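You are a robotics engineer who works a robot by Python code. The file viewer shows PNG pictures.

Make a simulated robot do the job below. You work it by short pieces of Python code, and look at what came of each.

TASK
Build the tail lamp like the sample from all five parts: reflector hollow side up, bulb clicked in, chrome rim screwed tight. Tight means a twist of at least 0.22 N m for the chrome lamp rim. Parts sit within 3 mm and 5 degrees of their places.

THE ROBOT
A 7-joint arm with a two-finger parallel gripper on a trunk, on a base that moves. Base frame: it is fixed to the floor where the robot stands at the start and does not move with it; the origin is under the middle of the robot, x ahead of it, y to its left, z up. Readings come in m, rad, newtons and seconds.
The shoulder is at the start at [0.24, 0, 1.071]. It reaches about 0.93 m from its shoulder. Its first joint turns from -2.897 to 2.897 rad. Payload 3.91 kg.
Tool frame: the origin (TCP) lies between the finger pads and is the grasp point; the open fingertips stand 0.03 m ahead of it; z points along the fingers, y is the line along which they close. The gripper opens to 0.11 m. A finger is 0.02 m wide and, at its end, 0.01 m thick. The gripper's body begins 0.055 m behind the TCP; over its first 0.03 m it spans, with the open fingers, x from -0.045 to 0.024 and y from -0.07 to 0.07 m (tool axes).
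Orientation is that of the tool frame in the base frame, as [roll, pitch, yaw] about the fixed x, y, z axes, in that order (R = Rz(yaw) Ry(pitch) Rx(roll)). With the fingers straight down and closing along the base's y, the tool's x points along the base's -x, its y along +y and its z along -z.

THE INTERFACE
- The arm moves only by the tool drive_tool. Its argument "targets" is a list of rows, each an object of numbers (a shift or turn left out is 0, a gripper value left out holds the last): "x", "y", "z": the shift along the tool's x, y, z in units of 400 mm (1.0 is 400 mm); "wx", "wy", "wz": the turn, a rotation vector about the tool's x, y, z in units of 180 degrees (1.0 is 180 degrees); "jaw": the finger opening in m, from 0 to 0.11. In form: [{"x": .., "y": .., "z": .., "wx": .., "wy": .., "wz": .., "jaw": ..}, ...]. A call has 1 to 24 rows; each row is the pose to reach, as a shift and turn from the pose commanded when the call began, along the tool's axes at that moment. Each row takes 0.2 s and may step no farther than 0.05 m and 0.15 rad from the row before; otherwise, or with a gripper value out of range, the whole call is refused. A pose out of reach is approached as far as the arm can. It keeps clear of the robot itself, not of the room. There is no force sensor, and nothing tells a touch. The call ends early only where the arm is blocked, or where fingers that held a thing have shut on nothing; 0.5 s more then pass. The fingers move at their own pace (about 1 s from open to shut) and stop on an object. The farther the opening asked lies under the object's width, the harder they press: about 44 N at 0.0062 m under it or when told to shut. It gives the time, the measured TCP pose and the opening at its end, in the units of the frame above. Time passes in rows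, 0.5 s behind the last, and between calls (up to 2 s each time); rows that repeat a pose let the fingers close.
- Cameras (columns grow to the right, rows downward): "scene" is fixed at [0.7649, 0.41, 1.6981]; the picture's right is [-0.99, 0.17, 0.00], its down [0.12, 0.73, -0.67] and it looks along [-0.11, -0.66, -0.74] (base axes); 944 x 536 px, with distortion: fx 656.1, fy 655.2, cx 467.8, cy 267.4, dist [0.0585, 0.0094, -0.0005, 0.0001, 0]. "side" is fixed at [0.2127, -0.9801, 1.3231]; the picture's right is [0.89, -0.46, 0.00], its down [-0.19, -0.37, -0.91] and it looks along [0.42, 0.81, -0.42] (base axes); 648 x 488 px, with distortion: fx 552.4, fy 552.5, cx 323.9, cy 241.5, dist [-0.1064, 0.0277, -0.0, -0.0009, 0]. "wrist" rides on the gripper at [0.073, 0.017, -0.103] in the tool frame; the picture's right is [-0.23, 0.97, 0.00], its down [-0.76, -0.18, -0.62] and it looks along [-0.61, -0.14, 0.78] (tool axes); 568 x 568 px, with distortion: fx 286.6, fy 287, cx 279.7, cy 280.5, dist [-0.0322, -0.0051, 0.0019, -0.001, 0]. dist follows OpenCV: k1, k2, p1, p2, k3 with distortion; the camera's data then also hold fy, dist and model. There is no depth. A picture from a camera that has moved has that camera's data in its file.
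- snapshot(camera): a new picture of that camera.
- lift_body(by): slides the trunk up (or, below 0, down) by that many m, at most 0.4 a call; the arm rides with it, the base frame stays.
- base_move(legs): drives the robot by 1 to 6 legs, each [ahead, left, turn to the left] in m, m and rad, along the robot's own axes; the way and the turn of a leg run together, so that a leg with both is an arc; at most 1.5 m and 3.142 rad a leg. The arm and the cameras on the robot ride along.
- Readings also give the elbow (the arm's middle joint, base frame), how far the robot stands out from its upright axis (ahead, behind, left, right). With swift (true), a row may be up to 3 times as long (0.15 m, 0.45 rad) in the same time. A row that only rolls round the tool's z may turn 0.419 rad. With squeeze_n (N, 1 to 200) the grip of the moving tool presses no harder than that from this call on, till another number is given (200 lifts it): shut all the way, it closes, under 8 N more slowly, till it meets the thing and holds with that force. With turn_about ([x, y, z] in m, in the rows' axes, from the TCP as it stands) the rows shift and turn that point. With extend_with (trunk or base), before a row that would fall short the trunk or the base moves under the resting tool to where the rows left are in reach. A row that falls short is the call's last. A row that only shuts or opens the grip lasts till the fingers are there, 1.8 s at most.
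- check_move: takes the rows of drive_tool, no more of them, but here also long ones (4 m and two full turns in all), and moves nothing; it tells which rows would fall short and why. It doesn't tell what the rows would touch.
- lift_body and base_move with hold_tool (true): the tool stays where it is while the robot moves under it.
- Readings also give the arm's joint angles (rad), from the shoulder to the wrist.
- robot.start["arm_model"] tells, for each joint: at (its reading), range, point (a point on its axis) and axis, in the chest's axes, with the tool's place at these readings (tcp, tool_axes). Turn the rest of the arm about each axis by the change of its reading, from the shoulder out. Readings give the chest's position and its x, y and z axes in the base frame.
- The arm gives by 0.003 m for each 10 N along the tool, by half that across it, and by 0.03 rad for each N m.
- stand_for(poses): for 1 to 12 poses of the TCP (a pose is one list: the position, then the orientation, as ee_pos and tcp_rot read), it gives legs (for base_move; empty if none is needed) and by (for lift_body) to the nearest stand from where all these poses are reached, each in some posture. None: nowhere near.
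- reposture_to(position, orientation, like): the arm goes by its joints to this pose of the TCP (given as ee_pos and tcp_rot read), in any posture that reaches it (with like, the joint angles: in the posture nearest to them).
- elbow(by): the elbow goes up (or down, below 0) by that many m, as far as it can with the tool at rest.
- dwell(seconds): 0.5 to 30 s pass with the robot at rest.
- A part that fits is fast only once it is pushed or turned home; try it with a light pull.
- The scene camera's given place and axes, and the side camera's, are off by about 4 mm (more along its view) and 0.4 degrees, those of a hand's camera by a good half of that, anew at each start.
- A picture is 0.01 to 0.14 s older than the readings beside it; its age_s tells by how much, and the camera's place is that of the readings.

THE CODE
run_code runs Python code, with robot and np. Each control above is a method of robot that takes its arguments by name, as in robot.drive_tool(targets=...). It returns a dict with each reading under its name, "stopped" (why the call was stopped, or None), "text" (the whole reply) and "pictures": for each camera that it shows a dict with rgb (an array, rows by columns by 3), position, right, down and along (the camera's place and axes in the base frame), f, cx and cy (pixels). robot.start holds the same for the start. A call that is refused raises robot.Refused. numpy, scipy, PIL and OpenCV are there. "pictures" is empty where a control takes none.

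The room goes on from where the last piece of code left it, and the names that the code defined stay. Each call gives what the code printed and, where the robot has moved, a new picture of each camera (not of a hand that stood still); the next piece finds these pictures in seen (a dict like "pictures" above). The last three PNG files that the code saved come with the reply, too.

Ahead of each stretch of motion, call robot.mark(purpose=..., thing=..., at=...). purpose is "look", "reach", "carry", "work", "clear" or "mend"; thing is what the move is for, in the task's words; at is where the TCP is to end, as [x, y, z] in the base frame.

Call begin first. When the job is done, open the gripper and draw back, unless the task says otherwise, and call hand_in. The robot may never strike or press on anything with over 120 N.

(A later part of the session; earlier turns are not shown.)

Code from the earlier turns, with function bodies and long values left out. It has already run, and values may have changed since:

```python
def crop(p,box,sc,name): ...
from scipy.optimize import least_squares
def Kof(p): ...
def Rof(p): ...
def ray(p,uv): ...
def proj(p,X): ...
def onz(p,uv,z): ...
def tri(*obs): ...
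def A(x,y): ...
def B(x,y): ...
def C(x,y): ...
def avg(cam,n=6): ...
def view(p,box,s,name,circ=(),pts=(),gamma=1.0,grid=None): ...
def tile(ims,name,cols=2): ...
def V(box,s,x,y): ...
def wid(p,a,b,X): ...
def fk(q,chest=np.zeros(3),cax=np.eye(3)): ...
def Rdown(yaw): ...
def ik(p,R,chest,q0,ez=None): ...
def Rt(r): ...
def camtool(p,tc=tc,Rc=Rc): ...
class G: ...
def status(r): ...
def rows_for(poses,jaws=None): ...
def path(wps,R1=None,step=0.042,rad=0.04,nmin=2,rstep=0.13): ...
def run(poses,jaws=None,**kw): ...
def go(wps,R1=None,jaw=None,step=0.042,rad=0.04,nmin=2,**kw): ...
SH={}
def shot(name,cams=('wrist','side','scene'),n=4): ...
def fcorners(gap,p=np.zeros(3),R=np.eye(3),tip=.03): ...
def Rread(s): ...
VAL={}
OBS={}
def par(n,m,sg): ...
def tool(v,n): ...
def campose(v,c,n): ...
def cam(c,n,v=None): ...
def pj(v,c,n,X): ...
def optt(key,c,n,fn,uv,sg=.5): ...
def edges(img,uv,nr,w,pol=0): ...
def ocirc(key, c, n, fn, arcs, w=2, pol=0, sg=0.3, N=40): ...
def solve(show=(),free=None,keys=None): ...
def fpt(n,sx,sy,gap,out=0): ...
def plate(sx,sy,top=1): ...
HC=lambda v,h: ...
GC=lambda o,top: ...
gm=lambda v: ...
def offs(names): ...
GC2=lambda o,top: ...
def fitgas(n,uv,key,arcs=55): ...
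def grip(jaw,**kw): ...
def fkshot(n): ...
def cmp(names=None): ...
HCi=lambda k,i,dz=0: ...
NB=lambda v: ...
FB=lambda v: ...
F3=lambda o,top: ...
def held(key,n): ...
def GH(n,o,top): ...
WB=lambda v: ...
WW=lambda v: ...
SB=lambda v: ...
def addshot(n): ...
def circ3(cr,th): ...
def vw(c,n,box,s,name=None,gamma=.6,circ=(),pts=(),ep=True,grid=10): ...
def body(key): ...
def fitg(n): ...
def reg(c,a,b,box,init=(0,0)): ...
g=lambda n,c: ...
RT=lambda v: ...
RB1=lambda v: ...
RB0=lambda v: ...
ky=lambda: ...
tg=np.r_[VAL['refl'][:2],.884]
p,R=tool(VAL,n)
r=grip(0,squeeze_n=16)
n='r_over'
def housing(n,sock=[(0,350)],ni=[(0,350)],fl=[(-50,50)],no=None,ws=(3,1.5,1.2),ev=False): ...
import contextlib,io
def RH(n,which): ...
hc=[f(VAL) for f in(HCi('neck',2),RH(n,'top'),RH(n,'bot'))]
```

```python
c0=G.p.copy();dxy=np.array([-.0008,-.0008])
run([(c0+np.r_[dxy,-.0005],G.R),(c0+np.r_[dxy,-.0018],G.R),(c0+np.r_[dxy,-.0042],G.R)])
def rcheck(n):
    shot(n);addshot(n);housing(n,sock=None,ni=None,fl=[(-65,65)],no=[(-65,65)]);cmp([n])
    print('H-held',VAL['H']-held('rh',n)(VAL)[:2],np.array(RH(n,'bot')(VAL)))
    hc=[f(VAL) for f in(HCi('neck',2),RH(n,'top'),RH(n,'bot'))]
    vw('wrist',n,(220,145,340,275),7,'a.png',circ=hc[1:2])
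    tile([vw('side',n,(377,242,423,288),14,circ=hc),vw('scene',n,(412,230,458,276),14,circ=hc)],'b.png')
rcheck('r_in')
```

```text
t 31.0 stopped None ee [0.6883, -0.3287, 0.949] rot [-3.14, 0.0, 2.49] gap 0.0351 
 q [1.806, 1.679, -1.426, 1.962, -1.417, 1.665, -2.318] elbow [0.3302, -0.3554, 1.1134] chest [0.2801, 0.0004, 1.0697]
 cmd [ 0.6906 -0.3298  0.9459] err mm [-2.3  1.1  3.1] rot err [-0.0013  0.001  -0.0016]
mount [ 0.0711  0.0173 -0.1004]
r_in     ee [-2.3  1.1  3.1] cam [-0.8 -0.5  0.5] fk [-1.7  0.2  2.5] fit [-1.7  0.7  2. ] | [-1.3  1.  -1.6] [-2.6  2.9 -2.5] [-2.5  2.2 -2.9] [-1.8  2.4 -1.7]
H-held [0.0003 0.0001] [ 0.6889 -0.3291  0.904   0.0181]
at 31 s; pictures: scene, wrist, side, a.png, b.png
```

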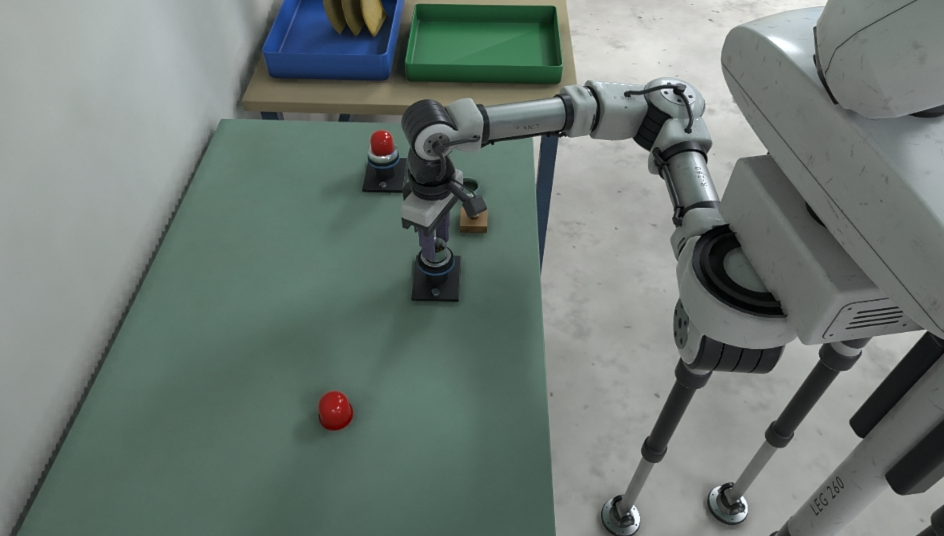

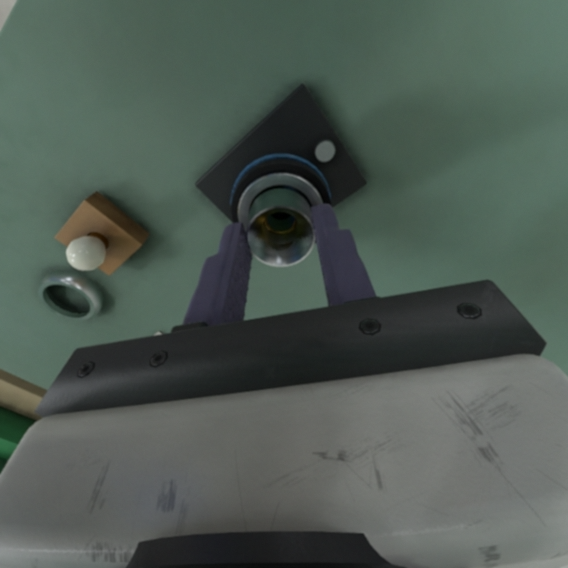

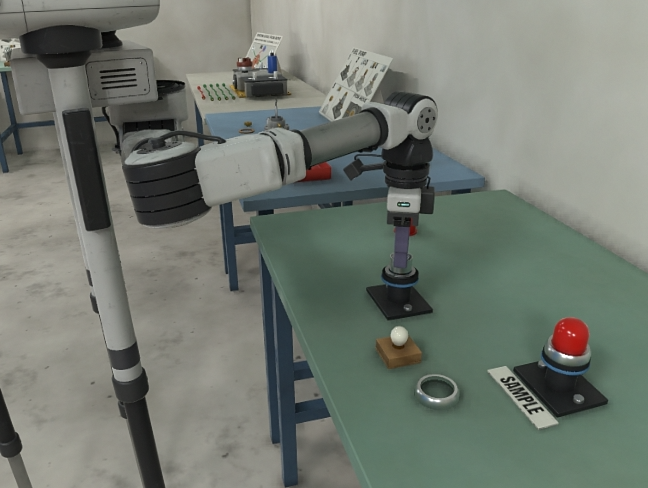

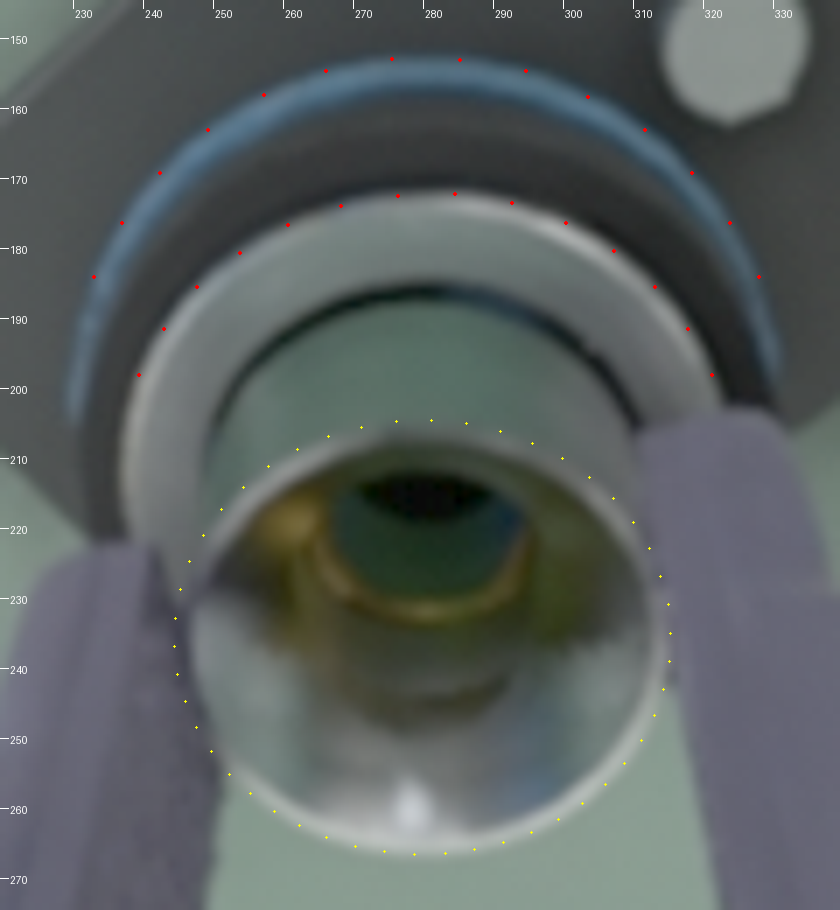

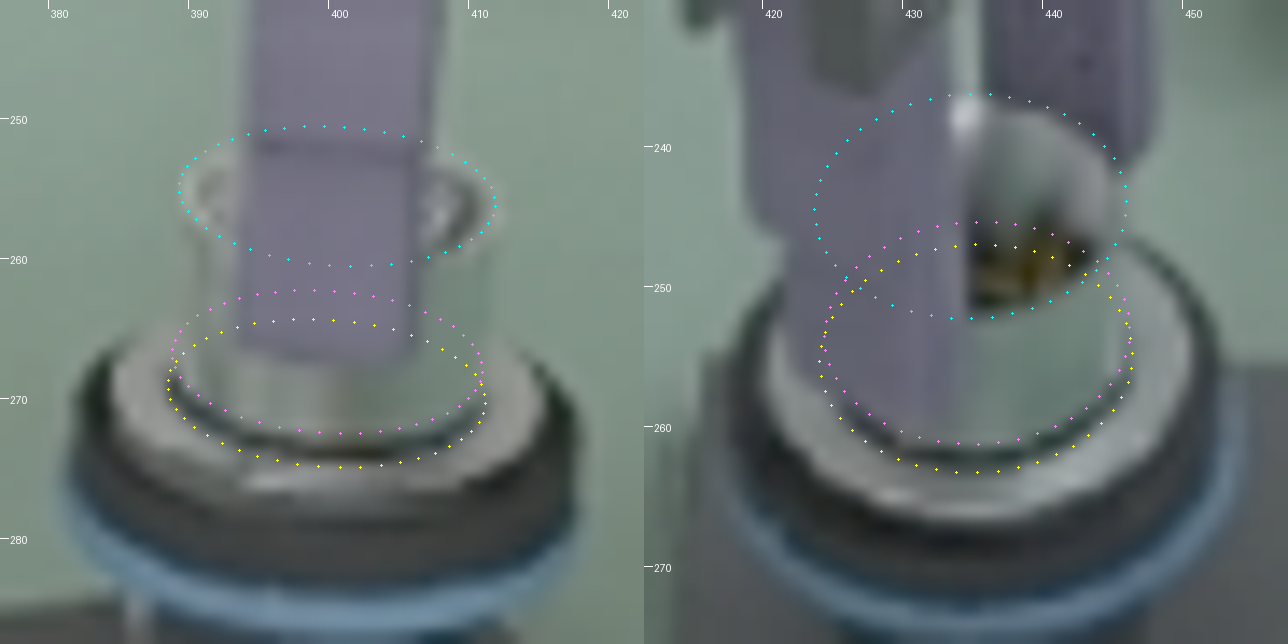

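```python
REF='r_over'
def toolpt(c,n,uv,axis,val):
    o,dv=ray(cam(c,n),uv);p,R=tool(VAL,n);o=R.T@(o-p);dv=R.T@dv;return o+dv*(val-o[axis])/dv[axis]
PATCH={'led':('side',(394,195,414,211),1,-.058),'corner':('scene',(406,197,438,220),2,-.075)}
for k,(c,b,ax,val) in PATCH.items():
    uv=((b[0]+b[2]-1)/2,(b[1]+b[3]-1)/2);par('P'+k,toolpt(c,REF,uv,ax,val),.004);print(k,VAL['P'+k])
def track(n):
    for k,(c,b,ax,val) in PATCH.items():
        uv=np.array(((b[0]+b[2]-1)/2,(b[1]+b[3]-1)/2));f=held('P'+k,n)
        dd=reg(c,REF,n,b,pj(VAL,c,n,f(VAL))[0]-uv) if n!=REF else 0
        optt('trk'+k,c,n,f,uv+dd,.08)
for m in('r_over','r_in','g_over','g_in','g_in3','g_in4','g_seat'): track(m)
solve(['zt','H','rh','neck','sock','mount']);cmp(['g_over','g_in','g_in3','g_in4','g_seat','r_over','r_in'])
for m in('g_in','g_in3','g_in4'): print(m,VAL['H']-VAL['gp'+m][:2],VAL['gp'+m][2])
print('seat',VAL['H']-held('gh','g_seat')(VAL)[:2],held('gh','g_seat')(VAL)[2])
for n in('r_over','r_in'): print('H-held',VAL['H']-held('rh',n)(VAL)[:2],np.array(RH(n,'bot')(VAL)))
tile([vw('side',REF,(380,180,440,230),10,pts=[held('Pled',REF)(VAL)]),vw('scene',REF,(395,185,455,235),10,pts=[held('Pcorner',REF)(VAL)])],'b.png')
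```

```text
led [ 0.0002 -0.058  -0.0883]
corner [-0.0039  0.0239 -0.075 ]
zt [0.8404] +-mm [0.43]
H [ 0.6891 -0.329 ] +-mm [0.25 0.26]
rh [-0.0003 -0.0001  0.0227] +-mm [0.24 0.09 0.45]
neck [0.0594 0.0252 0.0185] +-mm [0.28 0.06 0.05]
sock [0.0634 0.0098 0.0077] +-mm [0.28 0.04 0.03]
mount [-0.     -0.0003 -0.003  -0.0005 -0.0031  0.001 ] +-mm [0.31 0.2  0.47 1.07 1.65 1.08]
bad: [(('gi1', 'wrist', 'g_down'), 1.3), (('gi1', 'wrist', 'g_down2'), 1.2), (('no', 'wrist', 'g_over'), 1.4)]
g_over   ee [-4.3  0.   0.9] cam [-2.4 -0.1  1. ] fk [-2.7 -0.5  0.6] fit [-3.1 -0.4  1.2] | [-2.9 -2.8 -0.6] [-0.6 -0.8  3.2] [-0.6 -2.4 -2.4] [ 0.1 -2.8  1.3]
g_in     ee [-3.3  0.   4.8] cam [-3.3 -1.5  4.8] fk [-1.3 -0.6  4.1] fit [-2.  -0.4  4.2] | [-7.3 -2.  -0.6] [-3.8  0.2  3.8] [-5.6 -2.2 -0.6] [-5.3 -1.7  1.3]
g_in3    ee [-1.8  0.7  1.5] cam [-0.8  0.8  2.1] fk [-1.5 -0.8  3.2] fit [-1.7 -0.   2.1] | [-1.9 -3.5 -0.6] [ 1.7 -3.1  1.9] [-1.9 -5.1 -2.9] [-0.7 -2.9  0.3]
g_in4    ee [-1.5 -0.2  3.2] cam [-0.7 -0.   1.4] fk [-0.3  0.2  2.2] fit [-1.1 -0.   2. ] | [-1.7 -1.2 -0.6] [ 1.1 -1.  -0.5] [ 0.2 -2.6 -0.4] [-0.6 -0.8 -0.4]
g_seat   ee [-0.4 -0.4  3.6] cam [-0.2 -0.6  2.9] fk [-0.9 -0.8  4. ] fit [-0.9 -0.   3.9] | [-3.2 -5.1 -0.6] [-0.4 -3.3  0.6] [-2.  -5.1 -2. ] [-2.3 -2.3 -0.2]
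r_over   ee [-1.   0.9  0.6] cam [-1.2  0.3  1.4] fk [-1.7  0.2  1. ] fit [-1.4  0.8  0.7] | [-1.3  1.  -1.6] [ 0.5  2.6 -0.6] [-2.1  2.5 -4.8] [-1.1  1.7 -1.2]
r_in     ee [-2.3  1.1  3.1] cam [-0.8 -0.5  0.5] fk [-1.7  0.2  2.5] fit [-1.8  0.6  1.8] | [-1.3  1.  -1.6] [-2.6  2.9 -2.5] [-2.5  2.2 -2.9] [-1.5  0.9 -1.5]
g_in [-0.0009  0.0002] 0.9007707334580353
g_in3 [-0.0001 -0.0006] 0.9011960121850944
g_in4 [-0.0007  0.0003] 0.8989517572664766
seat [-0.0005  0.0002] 0.8904863556418787
H-held [-0.001  -0.0006] [ 0.6902 -0.3284  0.9065  0.0181]
H-held [0.0002 0.0004] [ 0.689  -0.3294  0.9034  0.0181]
at 31 s; pictures: b.png
```

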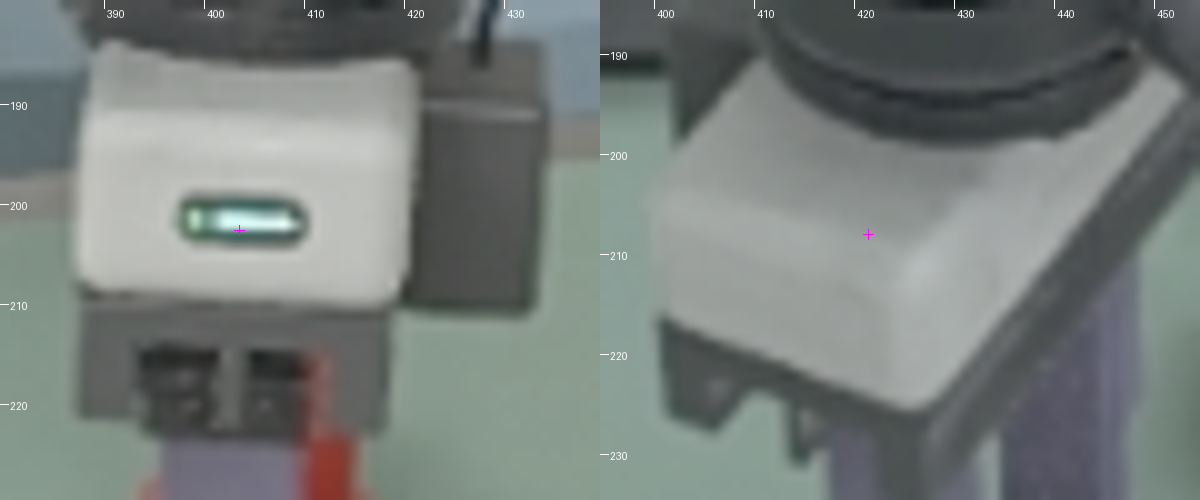

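```python
c0=G.p.copy();dxy=np.array([.00035,.00025])
run([(c0+np.r_[dxy,-.0003],G.R),(c0+np.r_[dxy,-.0025],G.R),(c0+np.r_[dxy,-.0055],G.R)])
def locate(n,**kw):
    shot(n);addshot(n);track(n);housing(n,**kw);cmp([n])
def rcheck(n):
    locate(n,sock=None,ni=None,fl=[(-65,65)],no=[(-65,65)])
    print('H-held',VAL['H']-held('rh',n)(VAL)[:2],np.array(RH(n,'bot')(VAL)))
    hc=[f(VAL) for f in(HCi('neck',2),RH(n,'top'),RH(n,'bot'))]
    tile([vw('wrist',n,(220,150,340,275),5,circ=hc[1:2]),vw('side',n,(377,242,423,288),13),vw('scene',n,(412,230,458,276),13)],'a.png',3)
rcheck('r_in2')
```

```text
t 32.1 stopped None ee [0.6882, -0.3293, 0.9411] rot [-3.14, -0.001, 2.49] gap 0.0351 
 q [1.805, 1.67, -1.436, 1.96, -1.426, 1.658, -2.32] elbow [0.3285, -0.3564, 1.1103] chest [0.28, 0.0006, 1.0698]
 cmd [ 0.691  -0.3295  0.9404] err mm [-2.8  0.2  0.7] rot err [-0.0007  0.0018 -0.0016]
mount [ 0.0715  0.0177 -0.103 ]
r_in2    ee [-2.8  0.2  0.7] cam [-1.2 -0.2  0.5] fk [-1.2 -1.   2.1] fit [-1.5  0.   1.6] | [-0.7  1.8 -1.6] [ 1.9  2.4 -0.1] [ 1.1  1.1 -3.7] [ 1.4  2.5 -1.7]
H-held [-0.0005  0.0007] [ 0.6896 -0.3297  0.8977  0.0181]
at 32 s; pictures: scene, wrist, side, a.png
```

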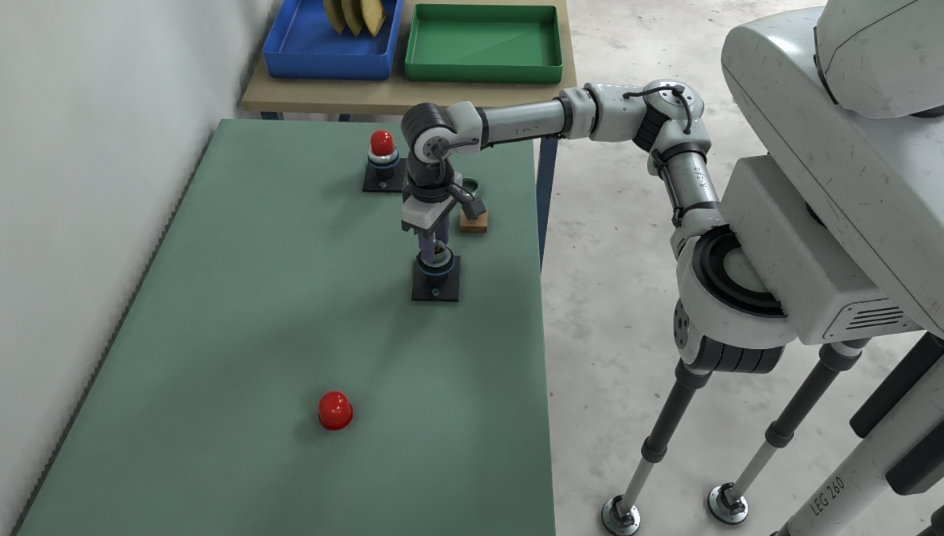

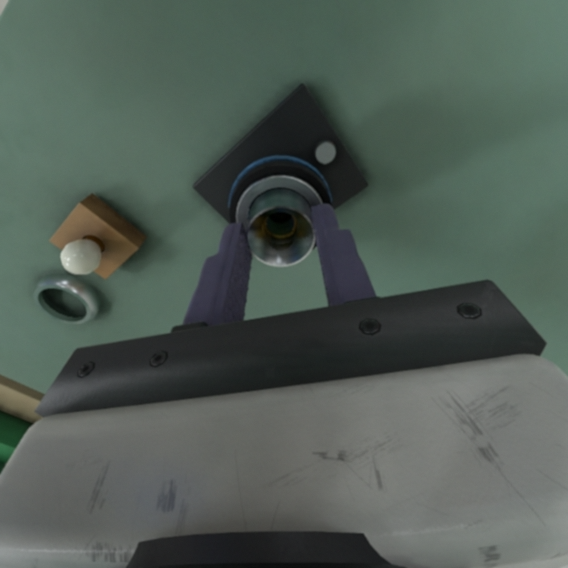

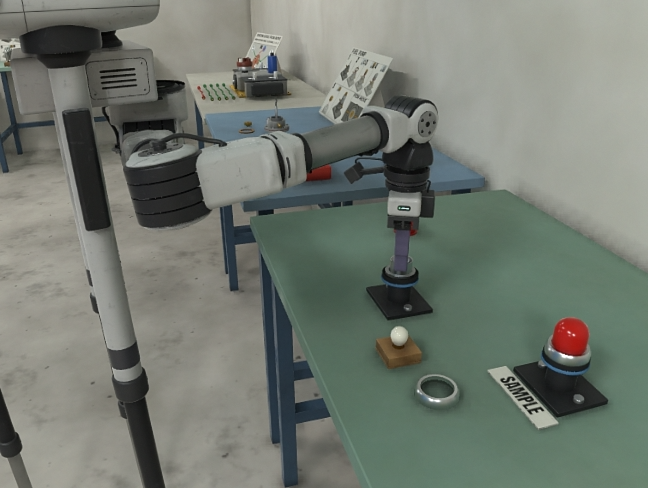

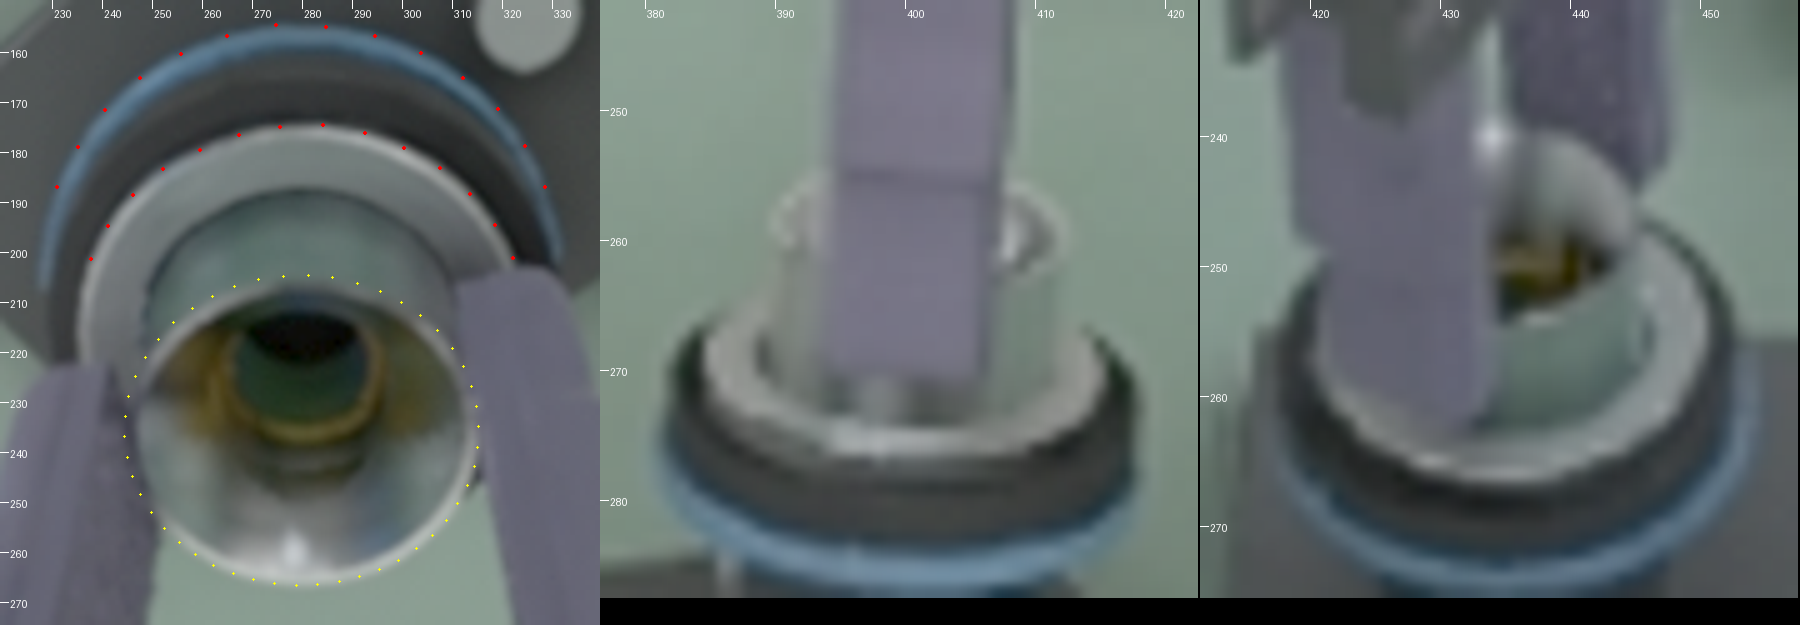

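```python
go([G.p+[-.0002,.0003,-.0108]],step=.005)
rcheck('r_seat')
```

```text
t 32.9 stopped None ee [0.6892, -0.3286, 0.9331] rot [-3.138, 0.0, 2.49] gap 0.0351 
 q [1.805, 1.66, -1.454, 1.967, -1.445, 1.646, -2.314] elbow [0.3307, -0.3588, 1.1053] chest [0.2797, 0.0006, 1.0699]
 cmd [ 0.6908 -0.3292  0.9296] err mm [-1.6  0.6  3.5] rot err [-0.0029  0.0022 -0.0016]
mount [ 0.0723  0.0164 -0.1031]
r_seat   ee [-1.6  0.6  3.5] cam [-1.3 -0.5  3.5] fk [-0.8 -1.   3.3] fit [-1.1 -0.   3.7] | [-2.9  2.2 -1.6] [-1.   2.  -1.1] [-2.3  2.  -6. ] [-2.7  3.2 -2.3]
H-held [-0.0007  0.0005] [ 0.6898 -0.3295  0.889   0.0181]
at 33 s; pictures: scene, wrist, side, a.png
```

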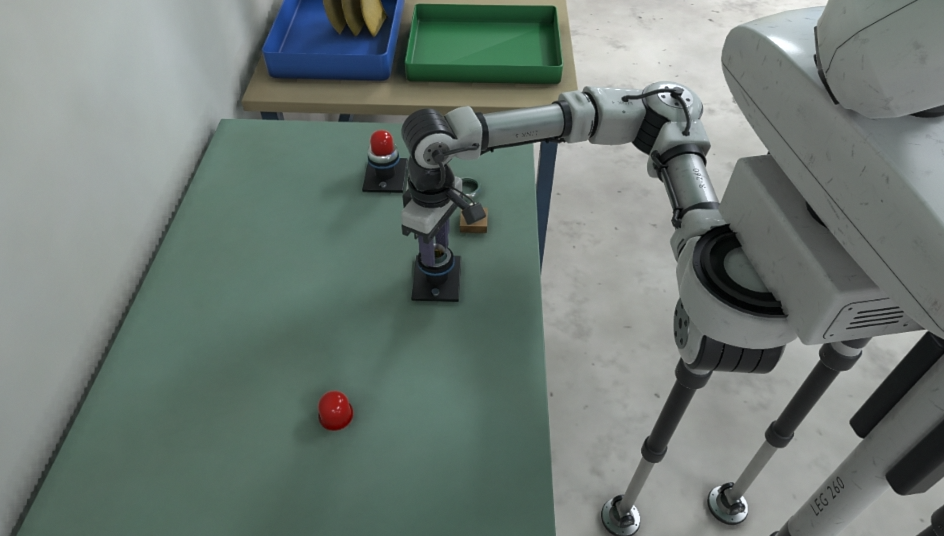

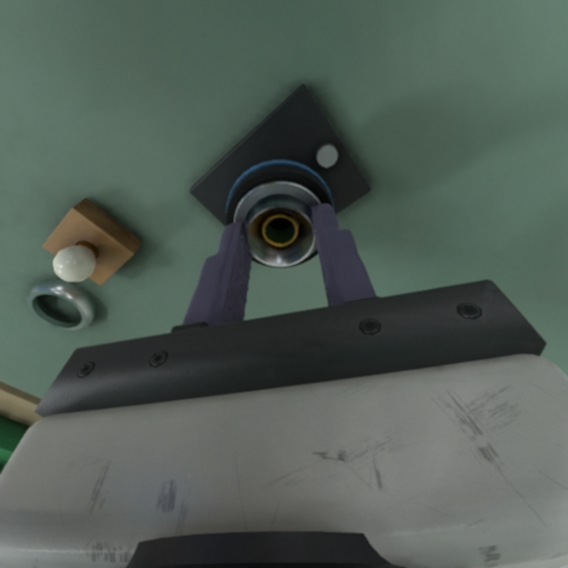

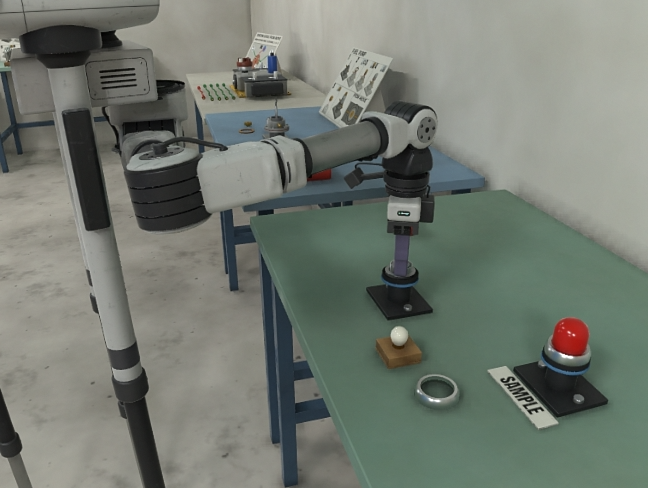

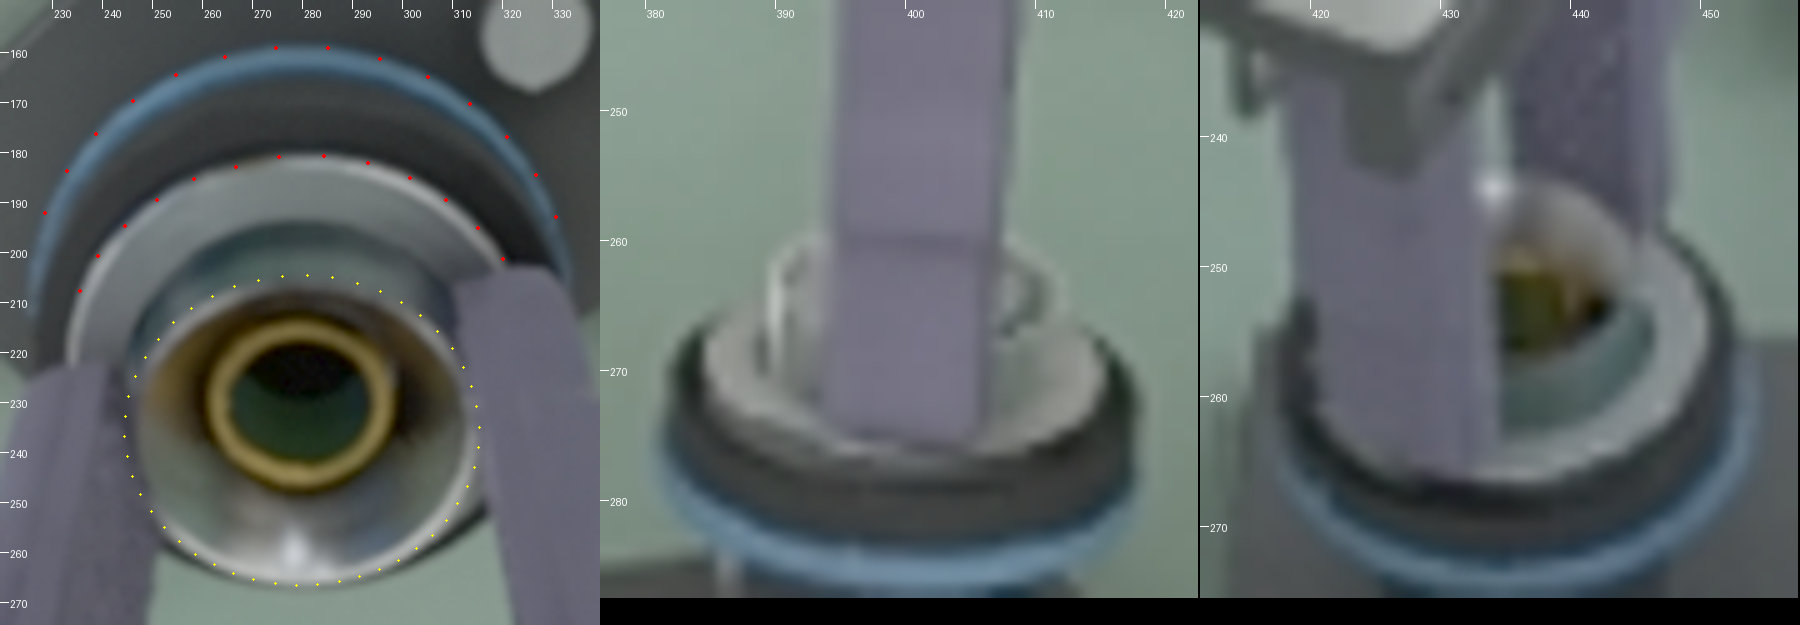

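```python
robot.mark(purpose='clear',thing='reflector',at=[.689,-.329,.962])
run([(G.p+[0,0,.0025],G.R)]*2,[None,.058])
b=VAL['bulb'];print(b);d=np.array([-.0017,.0003,.001])
robot.mark(purpose='reach',thing='bulb',at=[float(b[0]),float(b[1]),.899])
ps=path([[G.p[0],G.p[1],.968],np.r_[b[:2]-d[:2],.960],np.r_[b[:2]-d[:2],.928]],rad=.025,step=.036)
print(robot.check_move(targets=rows_for(ps))['text'])
run(ps)
n='b_hover';shot(n);addshot(n);cmp([n])
vw('wrist',n,(205,130,355,280),6,'a.png',gamma=.7,pts=[b])
tile([vw('side',n,(365,285,435,375),8,pts=[b]),vw('scene',n,(405,185,505,285),7.2,pts=[b])],'b.png')
```

```text
t 33.8 stopped None ee [0.6915, -0.3294, 0.9341] rot [-3.138, 0.0, 2.49] gap 0.058 
 q [1.805, 1.662, -1.45, 1.967, -1.442, 1.648, -2.314] elbow [0.3326, -0.3549, 1.11] chest [0.2801, 0.0004, 1.0697]
 cmd [ 0.6908 -0.3292  0.9321] err mm [ 0.7 -0.2  2. ] rot err [-0.0029  0.0022 -0.0016]
[ 0.602  -0.4543  0.8747]
every row is in reach
t 35.8 stopped None ee [0.6023, -0.4539, 0.9291] rot [-3.14, 0.0, 2.49] gap 0.058 
 q [2.002, 1.628, -1.456, 1.77, -1.492, 1.674, -2.712] elbow [0.2624, -0.3396, 1.0945] chest [0.2801, 0.0005, 1.0697]
 cmd [ 0.6037 -0.4546  0.928 ] err mm [-1.4  0.7  1.1] rot err [-0.0013  0.001  -0.0016]
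mount [ 0.0722  0.015  -0.104 ]
b_hover  ee [-1.4  0.7  1.1] cam [-2.1 -1.6  1.9] fk [-1.4 -0.4  1.8] fit [-1.8 -0.2  1.6] | [-1.3  1.  -1.6] [ 0.5  4.2 -0.5] [ 0.   2.2 -4.4] [-0.2  2.8 -1.5]
at 36 s; pictures: scene, wrist, side, a.png, b.png
```

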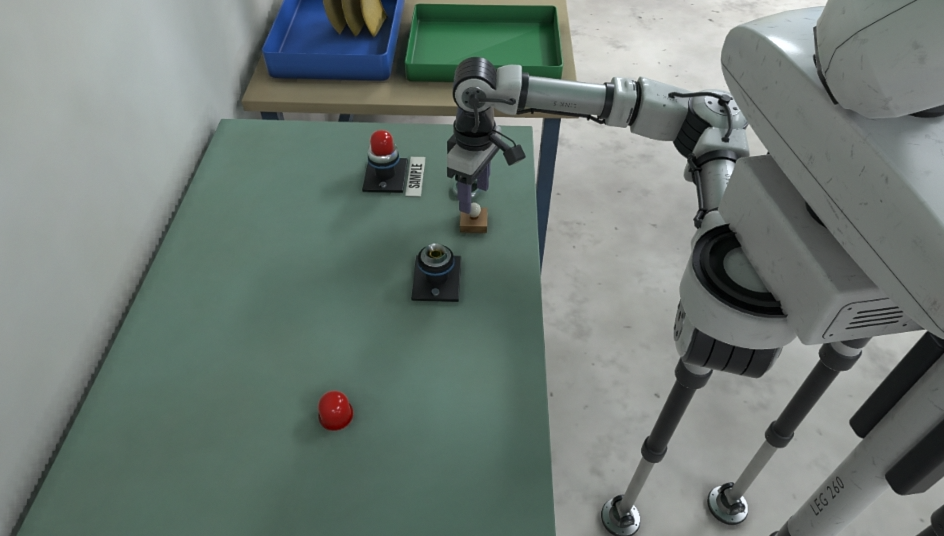

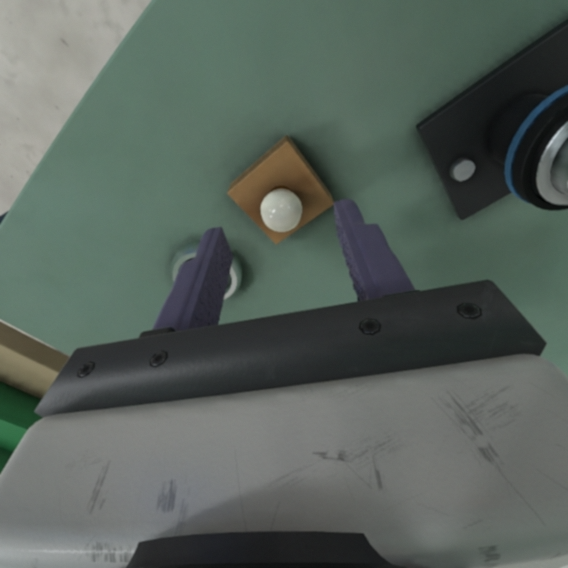

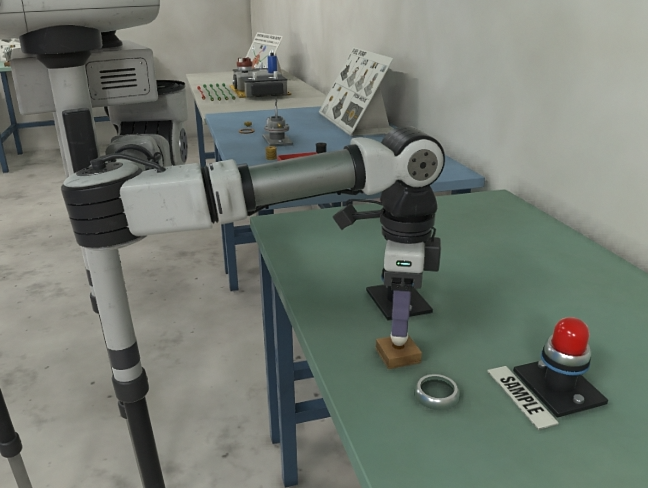

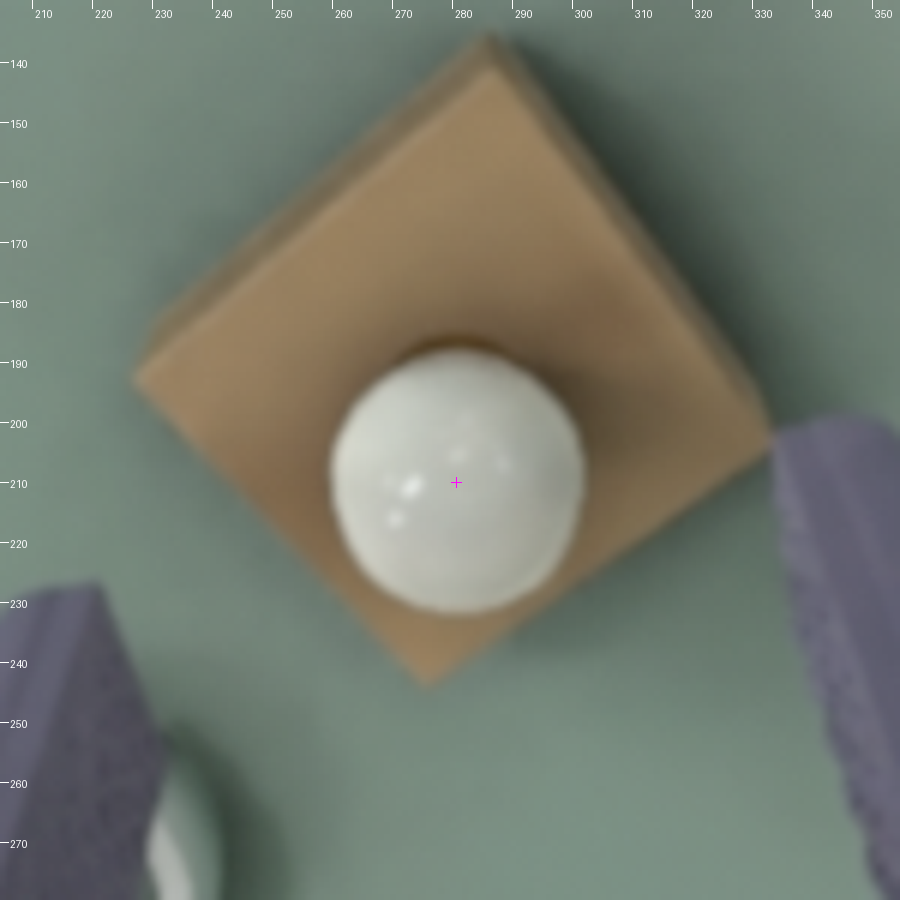

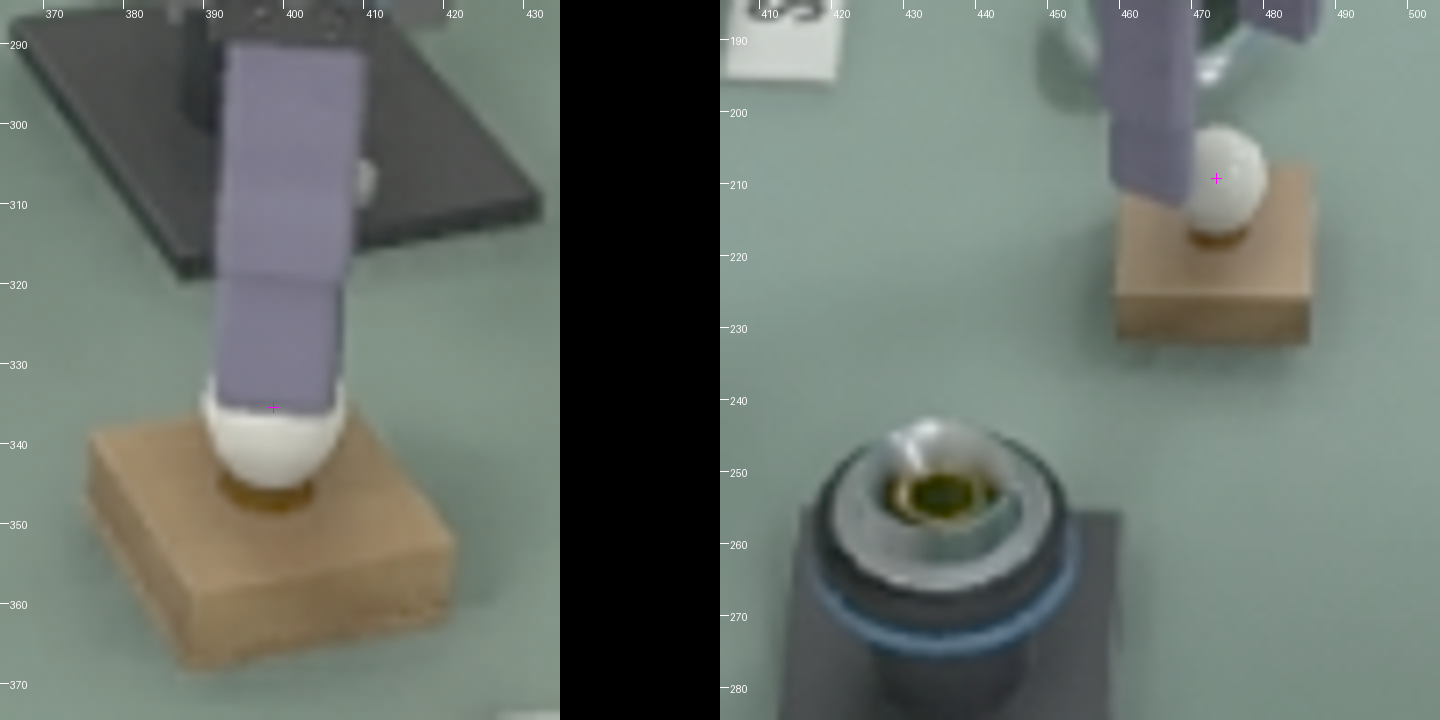

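```python
def blob(c,n,uv0,r0,arcs=[(0,350)],pol=(0,0,-1),w=4):
    th=np.concatenate([np.radians(np.linspace(a,b,max(3,int((b-a)/8)))) for a,b in arcs]);nr=np.c_[np.sin(th),-np.cos(th)]
    e,ok=edges(SH[n][c]['rgb'].astype(float),np.array(uv0)+nr*r0,nr,w,pol);e=e[ok]
    s=least_squares(lambda x:np.r_[(np.linalg.norm((e-x[:2])/x[2:],axis=1)-1)*x[2],(x[2:]-r0)*.3],[*uv0,*r0],loss='soft_l1',f_scale=.3);return s.x
n='b_hover';x=blob('wrist',n,(281,209.6),np.array([21,22.]));print(x)
optt('b','wrist',n,'bulb',x[:2],.25)
par('blk',[.602,-.454,.017,.025,-.196],[.003,.003,.003,.002,.03])
def blk(sx,sy,top=1):
    def f(v):
        x,y,h,a,t=v['blk'];return np.array([x+a*(sx*np.cos(t)-sy*np.sin(t)),y+a*(sx*np.sin(t)+sy*np.cos(t)),v['zt'][0]+h*top])
    return f
for c,m,dd in[('wrist',n,{(-1,1):(286.6,140.4),(-1,-1):(226.2,192.6),(1,-1):(275.8,244.6),(1,1):(334.6,203)}),('wrist','g_over',{(-1,1):(83.2,198),(-1,-1):(51.6,236.5),(1,-1):(107.8,275.3),(1,1):(141.2,243)}),('side','start',{(-1,1):(375.5,338.6),(-1,-1):(388.8,358.6),(1,-1):(421.6,352)})]:
    for k,uv in dd.items(): optt(f'blk{k}',c,m,blk(*k),uv,.6)
solve(['bulb','blk'],free=['bulb','blk','T'+n],keys=[k for k in OBS if k[0]=='b' or k[0].startswith('blk')]);cmp([n])
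tg=VAL['bulb']+[0,0,.0245]
go([G.p+tg-tool(VAL,n)[0]],jaw=.048,step=.016)
n='b_down';shot(n);addshot(n)
uv=pj(VAL,'wrist',n,VAL['bulb'])[0];x=blob('wrist',n,uv,np.array([24.5,26.]));print(uv,x);optt('b','wrist',n,'bulb',x[:2],.25)
solve(free=['T'+n],keys=[k for k in OBS if k[2]==n]);cmp([n]);p,R=tool(VAL,n);print(p,'bulb in tool',R.T@(VAL['bulb']-p))
vw('wrist',n,(205,150,355,280),5,'a.png',gamma=.7,pts=[VAL['bulb']])
```

```text
[280.9363 210.0344  20.8626  21.605 ]
bulb [ 0.6022 -0.4542  0.8748] +-mm [0.22 0.28 0.35]
blk [ 0.6022 -0.454   0.0169  0.025  -0.1977] +-mm [0.18 0.29 0.35 0.12 4.46]
bad: []
b_hover  ee [-1.4  0.7  1.1] cam [-2.1 -1.6  1.9] fk [-1.4 -0.4  1.8] fit [-1.6 -0.1  1.6] | [-1.3  1.  -1.6] [ 0.5  4.2 -0.5] [ 0.   2.2 -4.4] [-0.2  2.7 -1.6]
t 36.8 stopped None ee [0.6034, -0.4535, 0.8981] rot [-3.14, 0.0, 2.49] gap 0.0498 
 q [2.005, 1.592, -1.503, 1.782, -1.538, 1.634, -2.709] elbow [0.2614, -0.3421, 1.0818] chest [0.2801, 0.0004, 1.0697]
 cmd [ 0.6038 -0.4541  0.8978] err mm [-0.4  0.6  0.3] rot err [-0.0013  0.001  -0.0016]
mount [ 0.0729  0.0162 -0.1049]
[279.3679 235.091 ] [278.9587 235.2469  24.2561  24.8632]
bad: []
b_down   ee [-0.4  0.6  0.3] cam [-1.  -0.4  2. ] fk [-0.9 -0.9  1.8] fit [-1.  -0.   1.5] | [-1.3  1.  -1.6] [-0.1  4.2  0. ] [-2.   1.8 -4. ] [-1.1  2.6 -1.2]
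[ 0.6029 -0.4541  0.8992] bulb in tool [ 0.0004 -0.0004  0.0244]
at 37 s; pictures: scene, wrist, side, a.png
```

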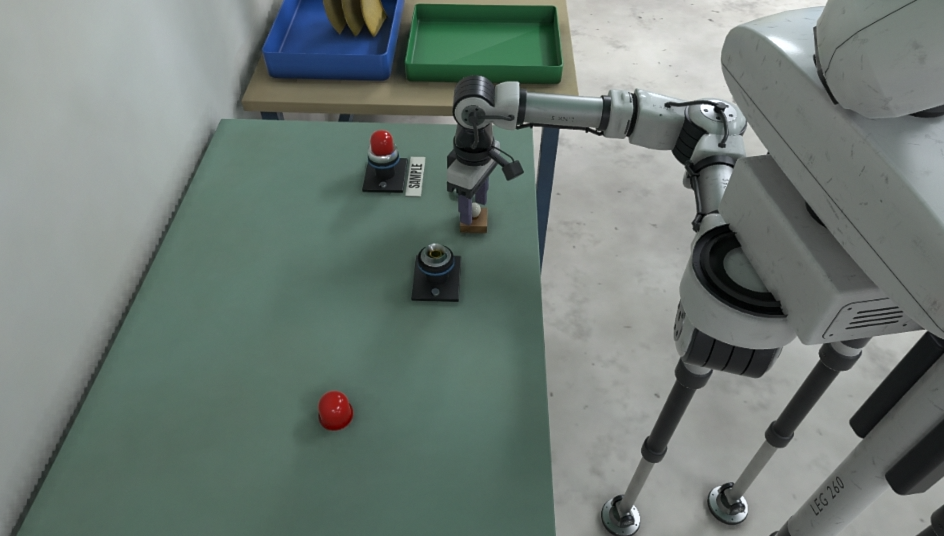

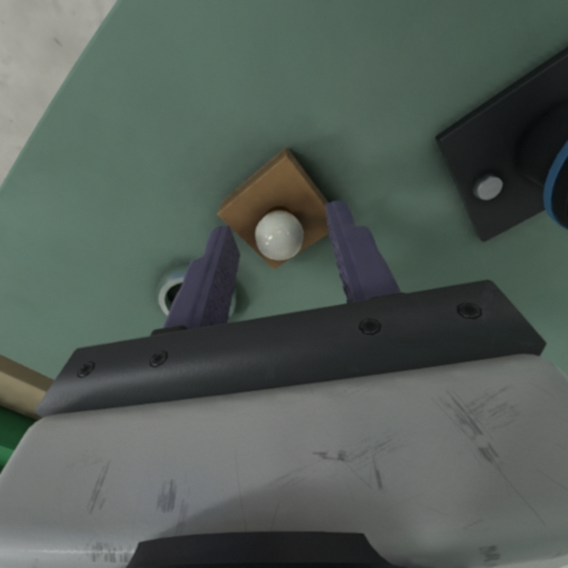

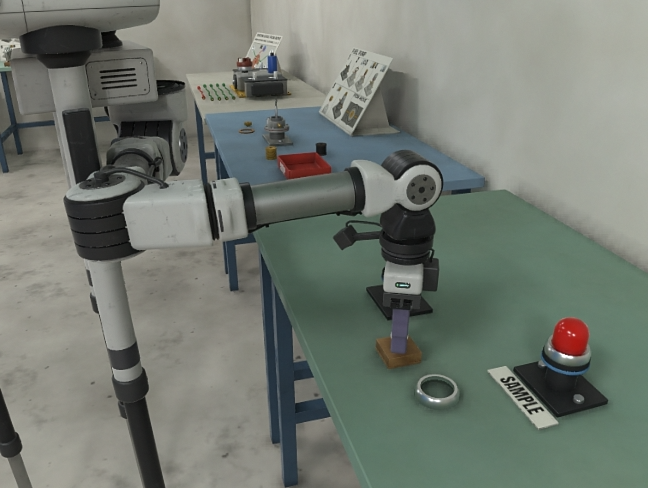

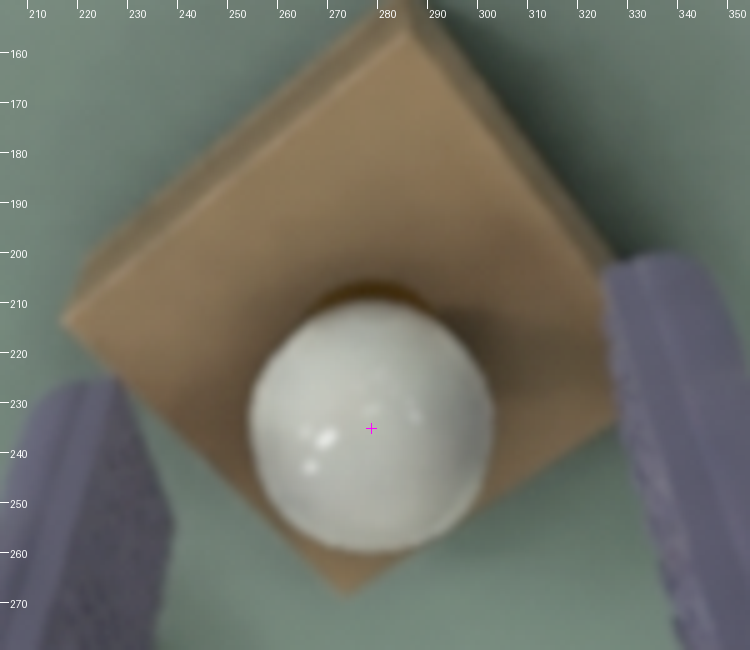

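```python
q=G.p+G.R@np.array([.0002,-.0004,0])
r=run([(q,G.R)]*2,[None,0],squeeze_n=22)
shot('b_grip');addshot('b_grip')
if 0.019<r['finger_gap']<0.027:
    H=VAL['H']+[.00035,-.0003];dH=np.array([-.0013,0.0,.0012])
    robot.mark(purpose='carry',thing='bulb',at=[*H.tolist(),.946])
    go([[G.p[0],G.p[1],.992],np.r_[H,.995]-dH,np.r_[H,.973]-dH],rad=.05,step=.033)
    n='b_over';locate(n,sock=None,ni=None,fl=[(-70,70)],no=[(-75,75)])
    hc=[f(VAL) for f in(HCi('sock',2),HCi('neck',1))]
    vw('wrist',n,(215,135,345,275),7,'a.png',circ=hc)
    tile([vw('side',n,(375,228,425,288),14,circ=hc),vw('scene',n,(410,215,460,275),14,circ=hc)],'b.png')
```

```text
t 38.9 stopped None ee [0.6032, -0.4548, 0.8986] rot [-3.14, 0.0, 2.49] gap 0.023 
 q [2.007, 1.592, -1.503, 1.784, -1.538, 1.634, -2.71] elbow [0.2582, -0.3395, 1.0835] chest [0.28, 0.0005, 1.0697]
 cmd [ 0.6034 -0.4543  0.8978] err mm [-0.2 -0.5  0.8] rot err [-0.0013  0.001  -0.0016]
mount [ 0.074   0.016  -0.1033]
t 41.4 stopped None ee [0.69, -0.3289, 0.9744] rot [-3.14, 0.0, 2.49] gap 0.0229 
 q [1.803, 1.723, -1.389, 1.941, -1.363, 1.684, -2.325] elbow [0.335, -0.3515, 1.1327] chest [0.28, 0.0005, 1.0697]
 cmd [ 0.6908 -0.3293  0.9718] err mm [-0.8  0.4  2.6] rot err [-0.0013  0.001  -0.0016]
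mount [ 0.0724  0.0162 -0.1028]
b_over   ee [-0.8  0.4  2.6] cam [-0.9 -0.9  2.3] fk [-1.1 -0.2  2.7] fit [-1.3  0.3  2.4] | [-1.3  1.  -1.6] [-0.5  3.  -0.9] [-1.3  0.9 -3.2] [-0.7  0.4 -0.5]
at 41 s; pictures: scene, wrist, side, a.png, b.png
```

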